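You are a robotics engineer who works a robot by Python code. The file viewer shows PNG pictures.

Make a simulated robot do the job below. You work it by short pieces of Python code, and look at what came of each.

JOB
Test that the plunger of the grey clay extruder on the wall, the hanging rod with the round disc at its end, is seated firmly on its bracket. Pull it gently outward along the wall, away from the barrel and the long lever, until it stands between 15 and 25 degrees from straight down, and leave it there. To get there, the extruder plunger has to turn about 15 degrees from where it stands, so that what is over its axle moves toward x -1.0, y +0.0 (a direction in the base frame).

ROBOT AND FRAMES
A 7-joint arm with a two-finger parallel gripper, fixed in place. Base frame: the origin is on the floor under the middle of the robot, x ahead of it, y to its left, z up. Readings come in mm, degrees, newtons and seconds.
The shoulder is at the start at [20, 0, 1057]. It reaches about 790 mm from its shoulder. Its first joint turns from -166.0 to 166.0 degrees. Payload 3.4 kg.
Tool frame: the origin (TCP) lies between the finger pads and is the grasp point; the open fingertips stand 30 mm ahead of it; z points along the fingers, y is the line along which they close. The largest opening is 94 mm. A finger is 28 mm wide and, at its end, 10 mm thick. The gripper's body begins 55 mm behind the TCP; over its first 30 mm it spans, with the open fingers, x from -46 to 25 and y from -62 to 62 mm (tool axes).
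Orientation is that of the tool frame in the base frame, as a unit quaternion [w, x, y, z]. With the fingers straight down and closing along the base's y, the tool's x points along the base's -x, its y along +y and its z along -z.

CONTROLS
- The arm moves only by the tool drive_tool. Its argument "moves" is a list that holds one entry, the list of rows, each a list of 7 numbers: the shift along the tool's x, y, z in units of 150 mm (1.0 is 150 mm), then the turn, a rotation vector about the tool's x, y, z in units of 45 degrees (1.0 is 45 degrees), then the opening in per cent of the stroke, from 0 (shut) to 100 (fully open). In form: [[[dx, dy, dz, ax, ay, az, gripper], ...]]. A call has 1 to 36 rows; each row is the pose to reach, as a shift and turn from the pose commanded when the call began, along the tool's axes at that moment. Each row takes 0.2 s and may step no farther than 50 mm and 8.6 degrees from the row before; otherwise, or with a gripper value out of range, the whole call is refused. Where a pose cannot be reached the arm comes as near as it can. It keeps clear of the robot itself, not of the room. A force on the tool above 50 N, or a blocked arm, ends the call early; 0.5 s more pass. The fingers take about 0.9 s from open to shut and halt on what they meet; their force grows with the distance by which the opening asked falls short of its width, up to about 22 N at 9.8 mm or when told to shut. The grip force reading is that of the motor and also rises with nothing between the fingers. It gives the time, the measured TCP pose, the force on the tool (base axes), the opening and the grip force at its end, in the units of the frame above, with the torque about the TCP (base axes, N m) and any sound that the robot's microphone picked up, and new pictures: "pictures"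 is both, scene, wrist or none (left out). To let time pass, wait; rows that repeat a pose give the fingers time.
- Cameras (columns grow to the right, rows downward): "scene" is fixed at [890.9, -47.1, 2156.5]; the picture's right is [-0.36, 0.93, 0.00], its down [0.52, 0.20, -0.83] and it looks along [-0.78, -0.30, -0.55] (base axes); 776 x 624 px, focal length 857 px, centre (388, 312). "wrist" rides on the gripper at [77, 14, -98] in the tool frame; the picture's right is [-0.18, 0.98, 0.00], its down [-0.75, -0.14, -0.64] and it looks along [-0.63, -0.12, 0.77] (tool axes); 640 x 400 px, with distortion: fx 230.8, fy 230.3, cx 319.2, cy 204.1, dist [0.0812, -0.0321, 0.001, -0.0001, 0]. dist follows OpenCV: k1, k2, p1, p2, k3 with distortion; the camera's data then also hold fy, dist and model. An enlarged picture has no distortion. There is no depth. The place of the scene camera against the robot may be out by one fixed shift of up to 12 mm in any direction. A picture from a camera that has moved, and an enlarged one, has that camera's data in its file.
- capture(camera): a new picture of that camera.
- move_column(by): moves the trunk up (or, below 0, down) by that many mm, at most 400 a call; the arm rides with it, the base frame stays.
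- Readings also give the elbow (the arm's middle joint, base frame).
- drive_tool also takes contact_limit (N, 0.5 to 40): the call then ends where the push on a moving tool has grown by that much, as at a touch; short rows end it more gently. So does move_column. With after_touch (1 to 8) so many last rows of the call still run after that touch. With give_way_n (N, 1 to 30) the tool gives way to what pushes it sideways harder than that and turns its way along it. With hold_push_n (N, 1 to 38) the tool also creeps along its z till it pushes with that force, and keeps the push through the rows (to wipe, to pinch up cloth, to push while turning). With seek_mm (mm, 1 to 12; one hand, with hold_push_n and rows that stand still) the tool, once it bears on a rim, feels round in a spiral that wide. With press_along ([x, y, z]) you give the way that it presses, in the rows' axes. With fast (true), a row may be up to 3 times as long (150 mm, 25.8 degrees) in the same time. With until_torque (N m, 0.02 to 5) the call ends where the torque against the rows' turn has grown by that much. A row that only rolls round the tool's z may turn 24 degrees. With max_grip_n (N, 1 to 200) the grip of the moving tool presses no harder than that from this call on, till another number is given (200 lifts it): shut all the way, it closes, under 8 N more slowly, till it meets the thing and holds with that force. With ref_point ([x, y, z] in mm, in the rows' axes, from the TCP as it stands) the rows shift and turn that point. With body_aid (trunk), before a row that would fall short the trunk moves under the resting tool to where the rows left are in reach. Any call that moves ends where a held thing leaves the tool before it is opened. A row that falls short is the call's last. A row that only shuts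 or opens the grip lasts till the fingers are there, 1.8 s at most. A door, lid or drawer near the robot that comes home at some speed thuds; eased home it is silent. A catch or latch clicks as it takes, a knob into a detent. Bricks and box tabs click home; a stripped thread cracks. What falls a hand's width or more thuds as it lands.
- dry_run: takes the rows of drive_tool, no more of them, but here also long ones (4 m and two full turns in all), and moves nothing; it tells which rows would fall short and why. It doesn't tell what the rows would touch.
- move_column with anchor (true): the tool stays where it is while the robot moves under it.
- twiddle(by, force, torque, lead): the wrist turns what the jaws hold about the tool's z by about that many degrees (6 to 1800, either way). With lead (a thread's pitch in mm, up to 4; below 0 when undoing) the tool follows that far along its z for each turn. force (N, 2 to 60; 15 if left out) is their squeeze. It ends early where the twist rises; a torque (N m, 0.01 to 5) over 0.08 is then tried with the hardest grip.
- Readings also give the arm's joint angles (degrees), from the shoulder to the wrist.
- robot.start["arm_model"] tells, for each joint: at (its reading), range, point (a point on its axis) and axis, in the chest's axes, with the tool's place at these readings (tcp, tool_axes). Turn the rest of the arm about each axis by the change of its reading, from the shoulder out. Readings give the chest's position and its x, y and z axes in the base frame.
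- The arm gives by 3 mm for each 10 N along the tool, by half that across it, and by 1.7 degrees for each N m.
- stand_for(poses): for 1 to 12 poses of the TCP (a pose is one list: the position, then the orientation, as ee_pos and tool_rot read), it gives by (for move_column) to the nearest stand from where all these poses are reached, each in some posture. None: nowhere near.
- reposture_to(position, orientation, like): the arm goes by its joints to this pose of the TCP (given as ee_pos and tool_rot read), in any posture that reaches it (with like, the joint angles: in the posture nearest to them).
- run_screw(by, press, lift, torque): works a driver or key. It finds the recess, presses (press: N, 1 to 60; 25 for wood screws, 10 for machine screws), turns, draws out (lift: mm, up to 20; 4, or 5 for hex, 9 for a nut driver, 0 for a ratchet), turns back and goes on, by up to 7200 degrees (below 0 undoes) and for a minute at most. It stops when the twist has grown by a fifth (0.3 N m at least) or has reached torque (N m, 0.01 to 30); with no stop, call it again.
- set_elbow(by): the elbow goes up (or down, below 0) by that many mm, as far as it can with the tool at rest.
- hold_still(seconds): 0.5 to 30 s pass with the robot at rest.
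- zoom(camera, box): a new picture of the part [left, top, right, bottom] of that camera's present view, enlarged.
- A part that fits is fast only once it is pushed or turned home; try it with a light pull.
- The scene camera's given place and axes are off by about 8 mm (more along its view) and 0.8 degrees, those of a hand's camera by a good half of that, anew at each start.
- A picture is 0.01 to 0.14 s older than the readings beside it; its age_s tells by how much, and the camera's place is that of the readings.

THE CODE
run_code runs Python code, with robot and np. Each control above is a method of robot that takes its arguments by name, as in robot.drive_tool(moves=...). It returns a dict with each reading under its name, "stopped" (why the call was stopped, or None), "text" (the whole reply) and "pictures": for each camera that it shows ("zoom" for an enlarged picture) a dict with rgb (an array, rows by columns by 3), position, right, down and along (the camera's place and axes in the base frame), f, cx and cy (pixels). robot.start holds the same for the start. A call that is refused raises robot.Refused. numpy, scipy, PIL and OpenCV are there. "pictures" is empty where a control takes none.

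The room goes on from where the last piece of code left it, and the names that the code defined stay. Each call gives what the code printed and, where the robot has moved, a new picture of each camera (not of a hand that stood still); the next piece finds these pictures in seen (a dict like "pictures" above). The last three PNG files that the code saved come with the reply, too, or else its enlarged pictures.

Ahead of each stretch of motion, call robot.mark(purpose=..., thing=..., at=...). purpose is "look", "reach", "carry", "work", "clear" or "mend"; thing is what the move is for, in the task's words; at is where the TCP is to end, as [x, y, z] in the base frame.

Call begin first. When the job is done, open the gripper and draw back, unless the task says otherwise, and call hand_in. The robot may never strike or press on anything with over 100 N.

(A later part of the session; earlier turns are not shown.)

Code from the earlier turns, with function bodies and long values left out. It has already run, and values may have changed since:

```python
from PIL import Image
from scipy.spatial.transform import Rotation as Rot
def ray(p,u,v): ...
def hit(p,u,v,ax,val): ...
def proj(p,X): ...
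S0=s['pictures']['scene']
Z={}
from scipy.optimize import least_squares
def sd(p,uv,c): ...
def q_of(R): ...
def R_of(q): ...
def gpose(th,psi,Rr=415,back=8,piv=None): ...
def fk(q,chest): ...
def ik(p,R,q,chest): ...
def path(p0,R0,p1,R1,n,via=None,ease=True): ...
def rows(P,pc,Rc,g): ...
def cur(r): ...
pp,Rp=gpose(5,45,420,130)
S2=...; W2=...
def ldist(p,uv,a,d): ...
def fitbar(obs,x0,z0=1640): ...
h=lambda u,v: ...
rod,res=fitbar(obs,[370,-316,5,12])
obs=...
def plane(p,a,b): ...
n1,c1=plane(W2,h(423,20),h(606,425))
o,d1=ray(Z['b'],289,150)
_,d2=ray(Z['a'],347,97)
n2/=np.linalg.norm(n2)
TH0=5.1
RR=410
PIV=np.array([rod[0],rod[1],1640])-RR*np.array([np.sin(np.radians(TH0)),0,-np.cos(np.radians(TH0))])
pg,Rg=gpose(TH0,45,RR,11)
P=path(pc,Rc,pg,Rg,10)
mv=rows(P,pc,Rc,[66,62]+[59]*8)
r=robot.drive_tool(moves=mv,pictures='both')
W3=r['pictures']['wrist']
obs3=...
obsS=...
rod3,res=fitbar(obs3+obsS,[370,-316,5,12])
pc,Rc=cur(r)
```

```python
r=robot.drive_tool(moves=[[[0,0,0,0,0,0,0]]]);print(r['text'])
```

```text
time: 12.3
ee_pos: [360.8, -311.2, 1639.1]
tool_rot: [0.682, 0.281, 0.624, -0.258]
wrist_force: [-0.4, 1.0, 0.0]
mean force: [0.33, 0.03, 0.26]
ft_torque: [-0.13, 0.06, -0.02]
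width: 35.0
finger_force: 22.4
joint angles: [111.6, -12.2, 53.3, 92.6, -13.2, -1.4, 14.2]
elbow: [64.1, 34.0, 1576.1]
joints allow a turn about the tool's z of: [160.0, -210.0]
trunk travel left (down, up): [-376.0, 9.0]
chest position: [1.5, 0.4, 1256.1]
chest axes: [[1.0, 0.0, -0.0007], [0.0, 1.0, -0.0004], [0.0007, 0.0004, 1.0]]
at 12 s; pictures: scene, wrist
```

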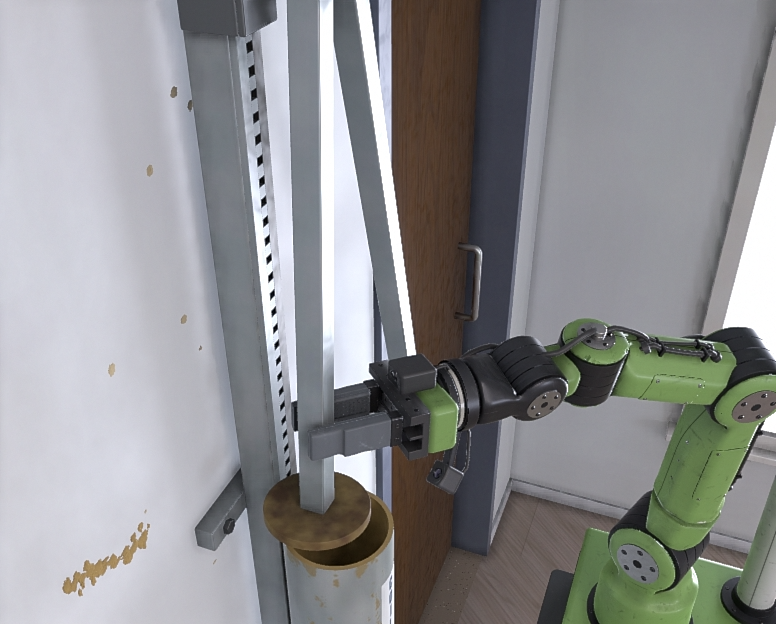

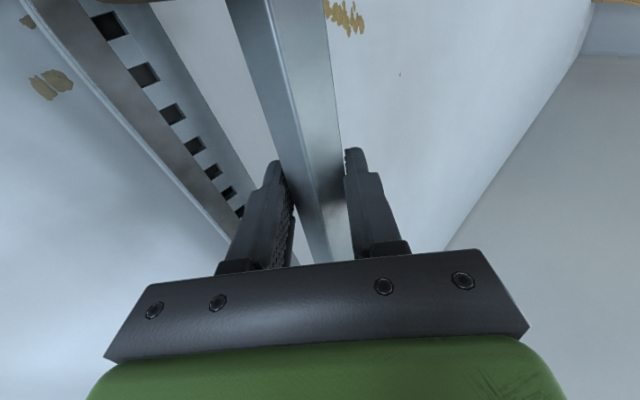

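```python
PIV=np.array([331.,-318.6,2055.])
def arc(p,R,a):
    Q=Rot.from_rotvec([0,-np.radians(a),0]).as_matrix();return PIV+Q@(p-PIV),Q@R
ts=np.linspace(0,1,19)[1:];ts=0.5*ts+0.5*(3*ts**2-2*ts**3)
P=[arc(pc,Rc,15*t) for t in ts]
robot.mark(purpose='work',thing='extruder plunger',at=[float(v) for v in P[-1][0]]);print(P[-1][0])
r=robot.drive_tool(moves=rows(P,pc,Rc,0),contact_limit=20,pictures='both');print(r['text'])
S4=r['pictures']['scene'];W4=r['pictures']['wrist']
Image.fromarray(S4['rgb']).resize((1552,1248),Image.LANCZOS).save('scene4.png')
Image.fromarray(W4['rgb']).resize((1280,800),Image.LANCZOS).save('wrist4.png')
```

```text
[ 467.414 -311.2   1661.809]
time: 17.2
ee_pos: [465.2, -311.5, 1660.5]
tool_rot: [0.756, 0.319, 0.528, -0.221]
wrist_force: [-4.9, 0.0, -3.1]
ft_torque: [0.09, 0.02, 0.05]
width: 34.9
finger_force: 21.9
joint angles: [68.0, 21.2, 72.1, 72.2, 41.3, -20.8, -8.0]
elbow: [96.5, -104.1, 1551.1]
joints allow a turn about the tool's z of: [250.0, -180.0]
trunk travel left (down, up): [-376.0, 9.0]
chest position: [1.1, -0.7, 1256.8]
chest axes: [[1.0, 0.0, -0.0002], [0.0, 1.0, -0.0001], [0.0002, 0.0001, 1.0]]
at 17 s; pictures: scene, wrist, scene4.png, wrist4.png
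```

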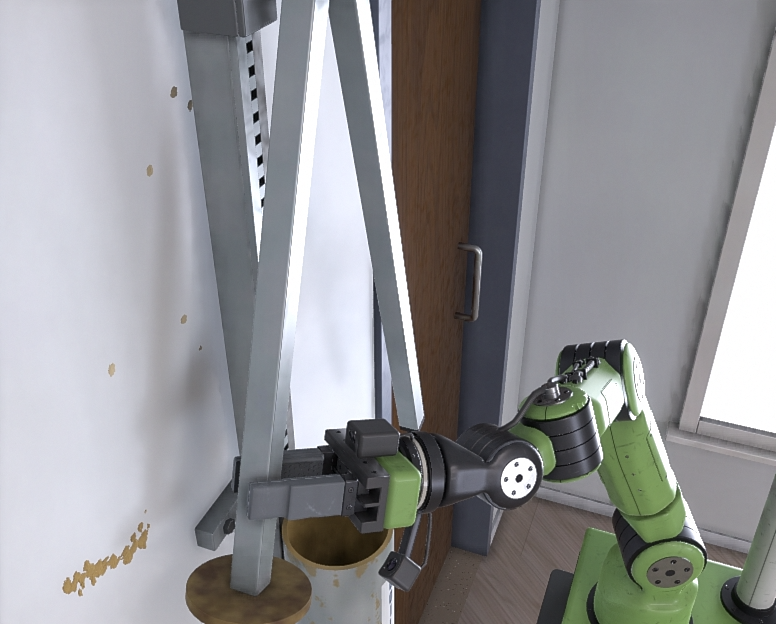

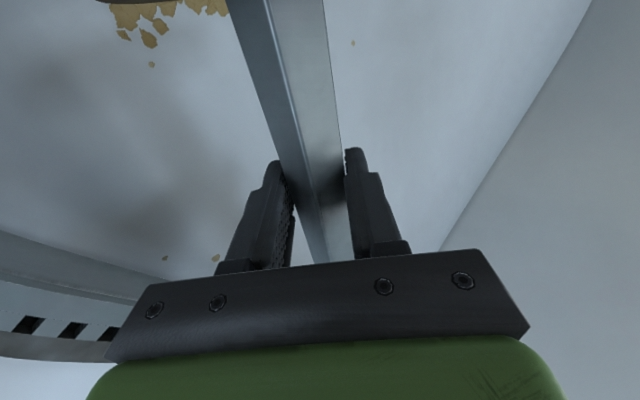

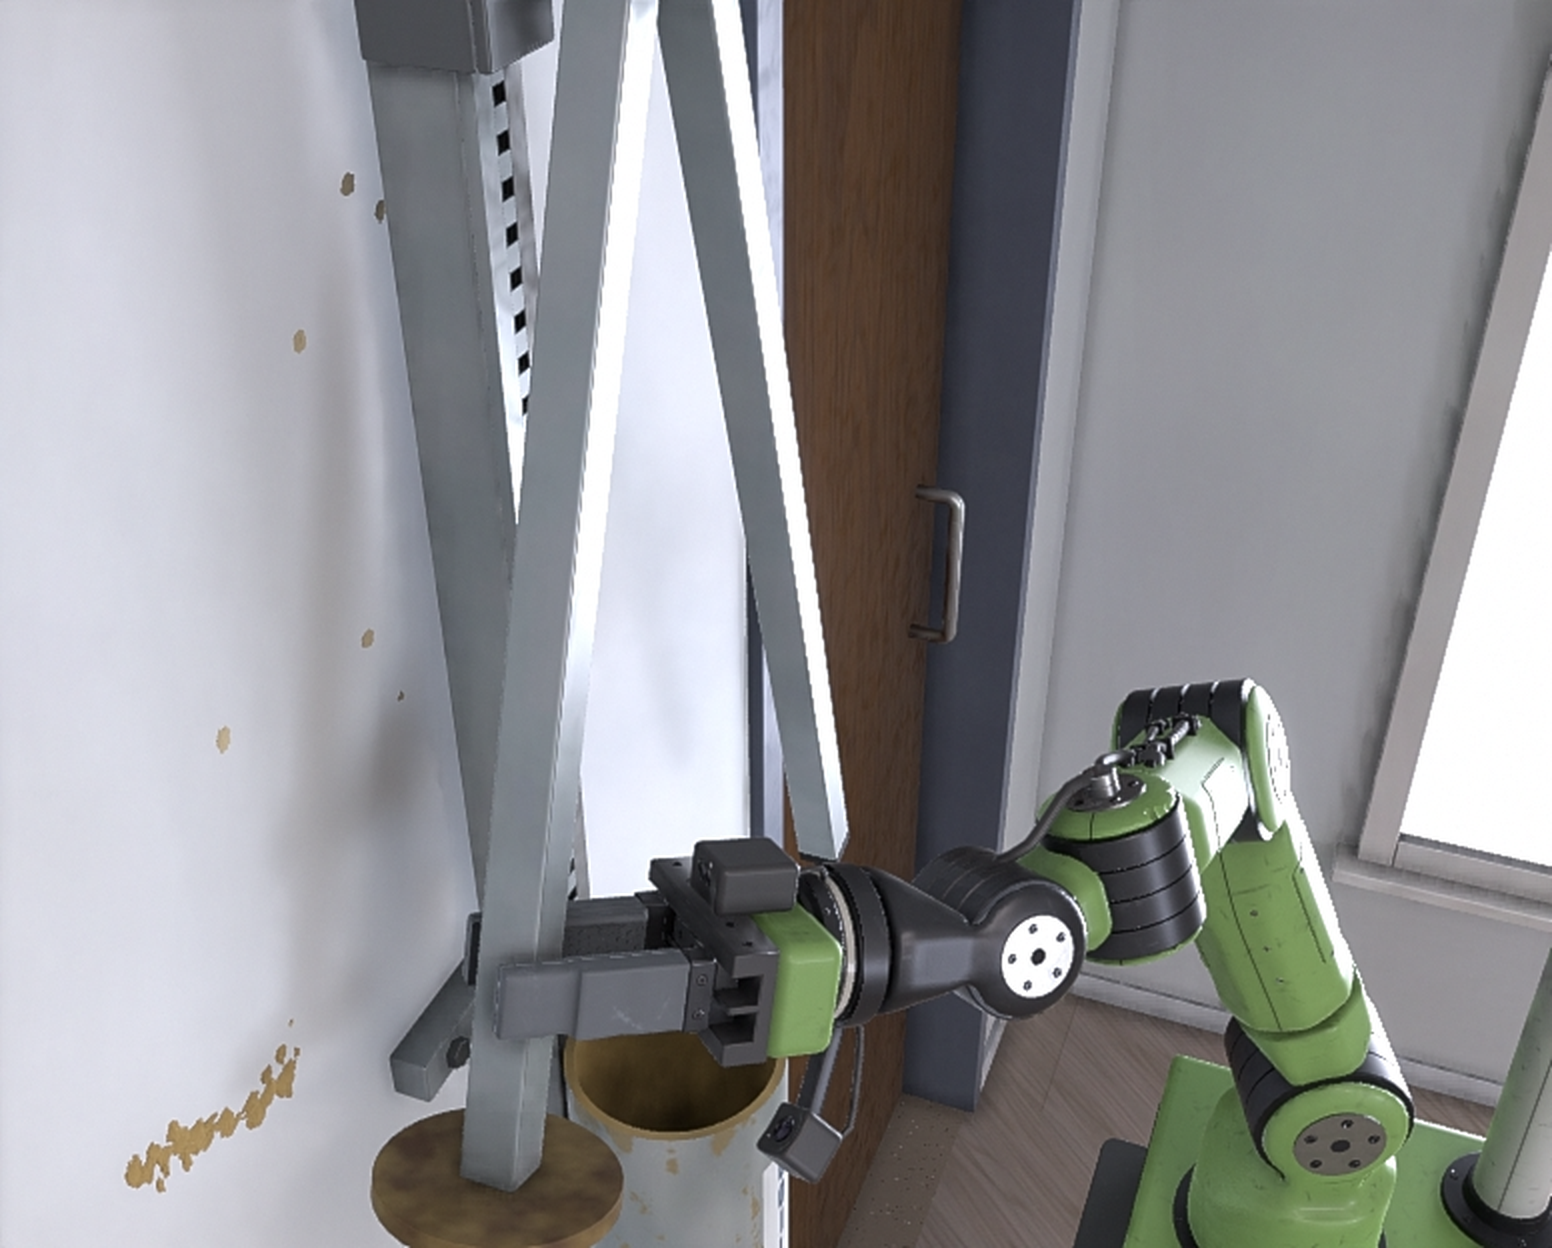

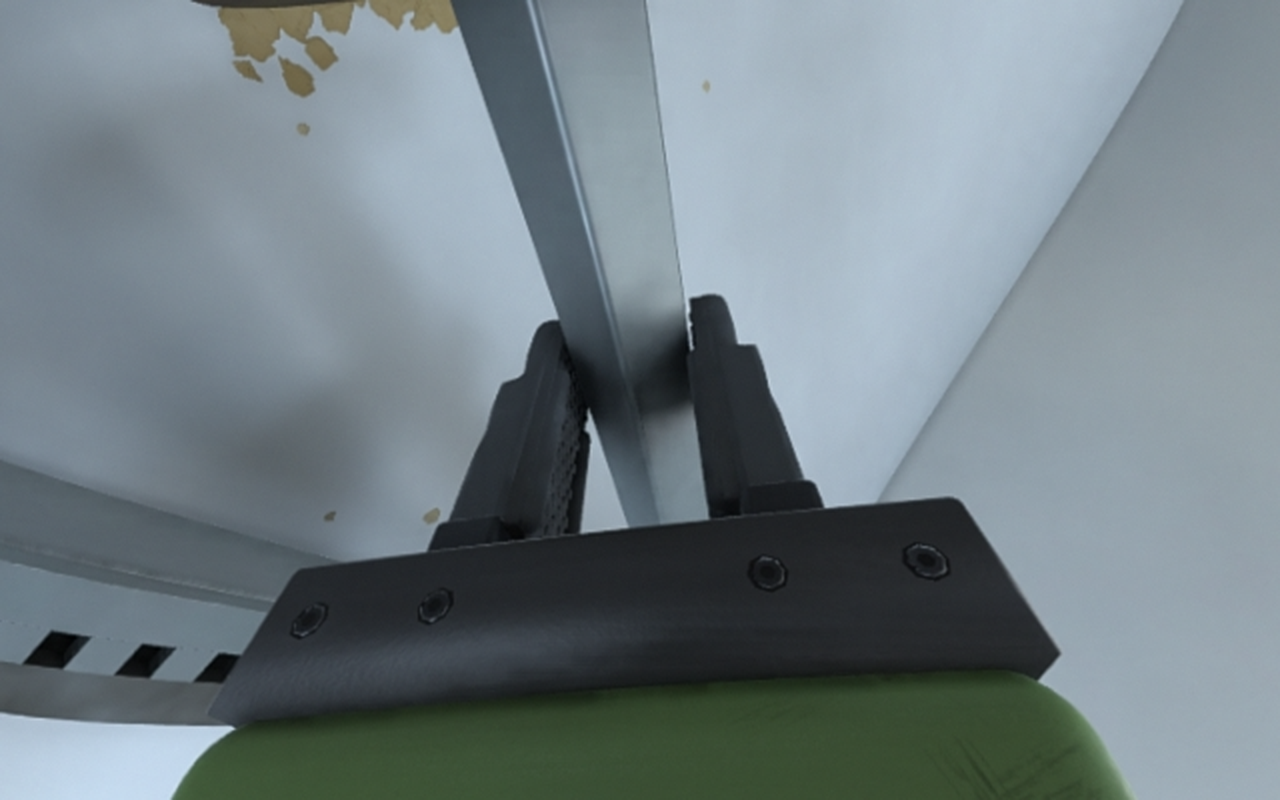

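```python
def ang(p,a,b,y=-331):
    A=hit(p,*a,1,y);B=hit(p,*b,1,y);return np.degrees(np.arctan2(B[0]-A[0],A[2]-B[2]))
a0=ang(S0,h(574,0),h(601,1010));a1=ang(S4,h(564,0),h(462,1175));ap=ang(S0,h(368,65),h(524,1245),-410)
print('start',a0,'now',a1,'post',ap)
if 17<a1<23:
    pc,Rc=cur(r)
    pe=pc-110*Rc[:,2]
    robot.mark(purpose='clear',thing='extruder plunger',at=[float(v) for v in pe])
    r=robot.drive_tool(moves=[[[0,0,0,0,0,0,70]]],pictures='both');print(r['text'])
```

```text
start 4.688384666479705 now 19.953793899680452 post -0.24873702602731323
time: 19.0
ee_pos: [465.1, -312.1, 1659.0]
tool_rot: [0.756, 0.319, 0.528, -0.221]
wrist_force: [-0.8, -0.6, 0.2]
mean force: [-0.74, -0.09, -0.05]
ft_torque: [-0.02, 0.0, 0.01]
width: 66.0
finger_force: 0.1
joint angles: [68.2, 21.1, 72.0, 72.3, 41.2, -20.6, -7.9]
elbow: [96.2, -105.5, 1556.1]
joints allow a turn about the tool's z of: [250.0, -180.0]
trunk travel left (down, up): [-376.0, 9.0]
chest position: [2.2, 0.4, 1257.0]
chest axes: [[1.0, 0.0, -0.001], [0.0, 1.0, 0.0], [0.001, 0.0, 1.0]]
at 19 s; pictures: scene, wrist
```

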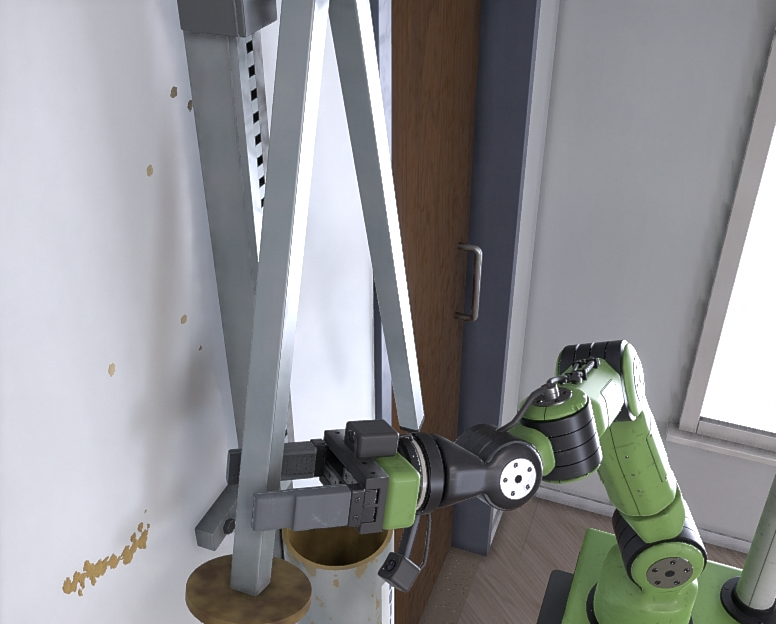

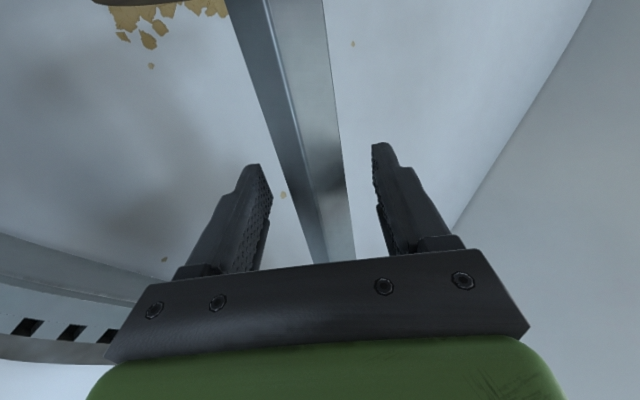

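```python
pc,Rc=cur(r);pe=pc-140*Rc[:,2]
mv=rows(path(pc,Rc,pe,Rc,8),pc,Rc,[75,82,90,100,100,100,100,100])
d=robot.dry_run(moves=mv)['text'];print(d)
if 'every row' in d:
    robot.mark(purpose='clear',thing='extruder plunger',at=[float(v) for v in pe])
    r=robot.drive_tool(moves=mv,pictures='both');print(r['text'])
    S5=r['pictures']['scene']
    def edge(p,v,u0):
        g=p['rgb'][v-1:v+2].astype(float).mean((0,2));dd=np.abs(np.diff(g))[u0-6:u0+6];k=dd.argmax();w=dd[max(k-1,0):k+2]
        return (u0-6+max(k-1,0)+(w*np.arange(len(w))).sum()/w.sum()+.5,v)
    for p in (S4,S5):
        a,b=edge(p,80,275),edge(p,550,234);print(a,b,ang(p,a,b))
```

```text
every row is in reach
time: 21.1
ee_pos: [373.5, -210.1, 1627.9]
tool_rot: [0.758, 0.314, 0.528, -0.22]
wrist_force: [0.1, -0.2, 0.2]
ft_torque: [0.01, -0.02, -0.03]
width: 93.8
finger_force: 0.0
joint angles: [88.0, -22.8, 50.6, 109.7, 11.3, -16.2, 33.2]
elbow: [39.6, 107.0, 1563.5]
joints allow a turn about the tool's z of: [140.0, -220.0]
trunk travel left (down, up): [-376.0, 9.0]
chest position: [0.6, 1.6, 1255.7]
chest axes: [[1.0, 0.0, -0.0008], [0.0, 1.0, -0.0006], [0.0008, 0.0006, 1.0]]
(np.float64(274.3239921337266), 80) (np.float64(232.4328063241107), 550) 20.265085184192902
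(np.float64(274.3218218218218), 80) (np.float64(232.46985583224117), 550) 20.254579674955394
at 21 s; pictures: scene, wrist
```

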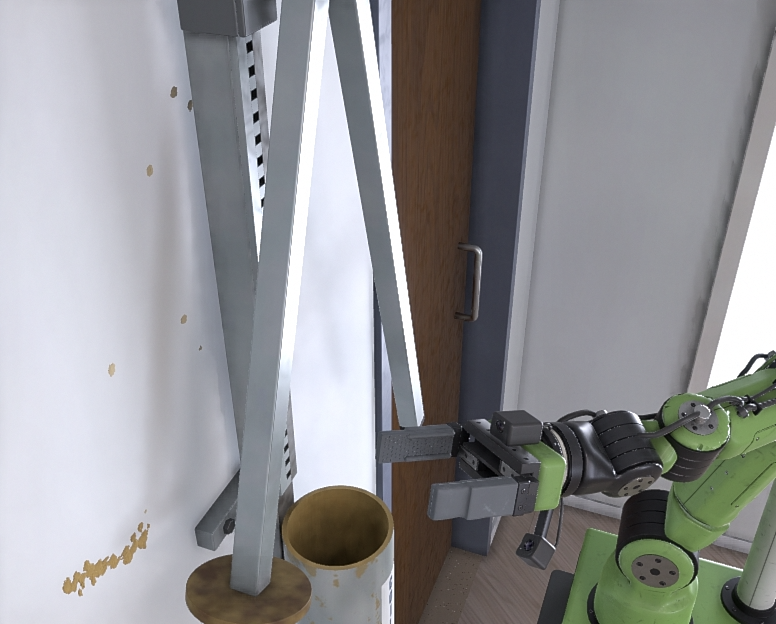

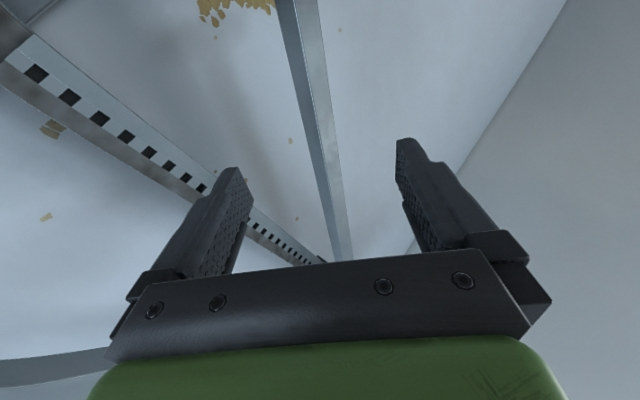

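Request:
hand_in()

```text
Handed in.
```

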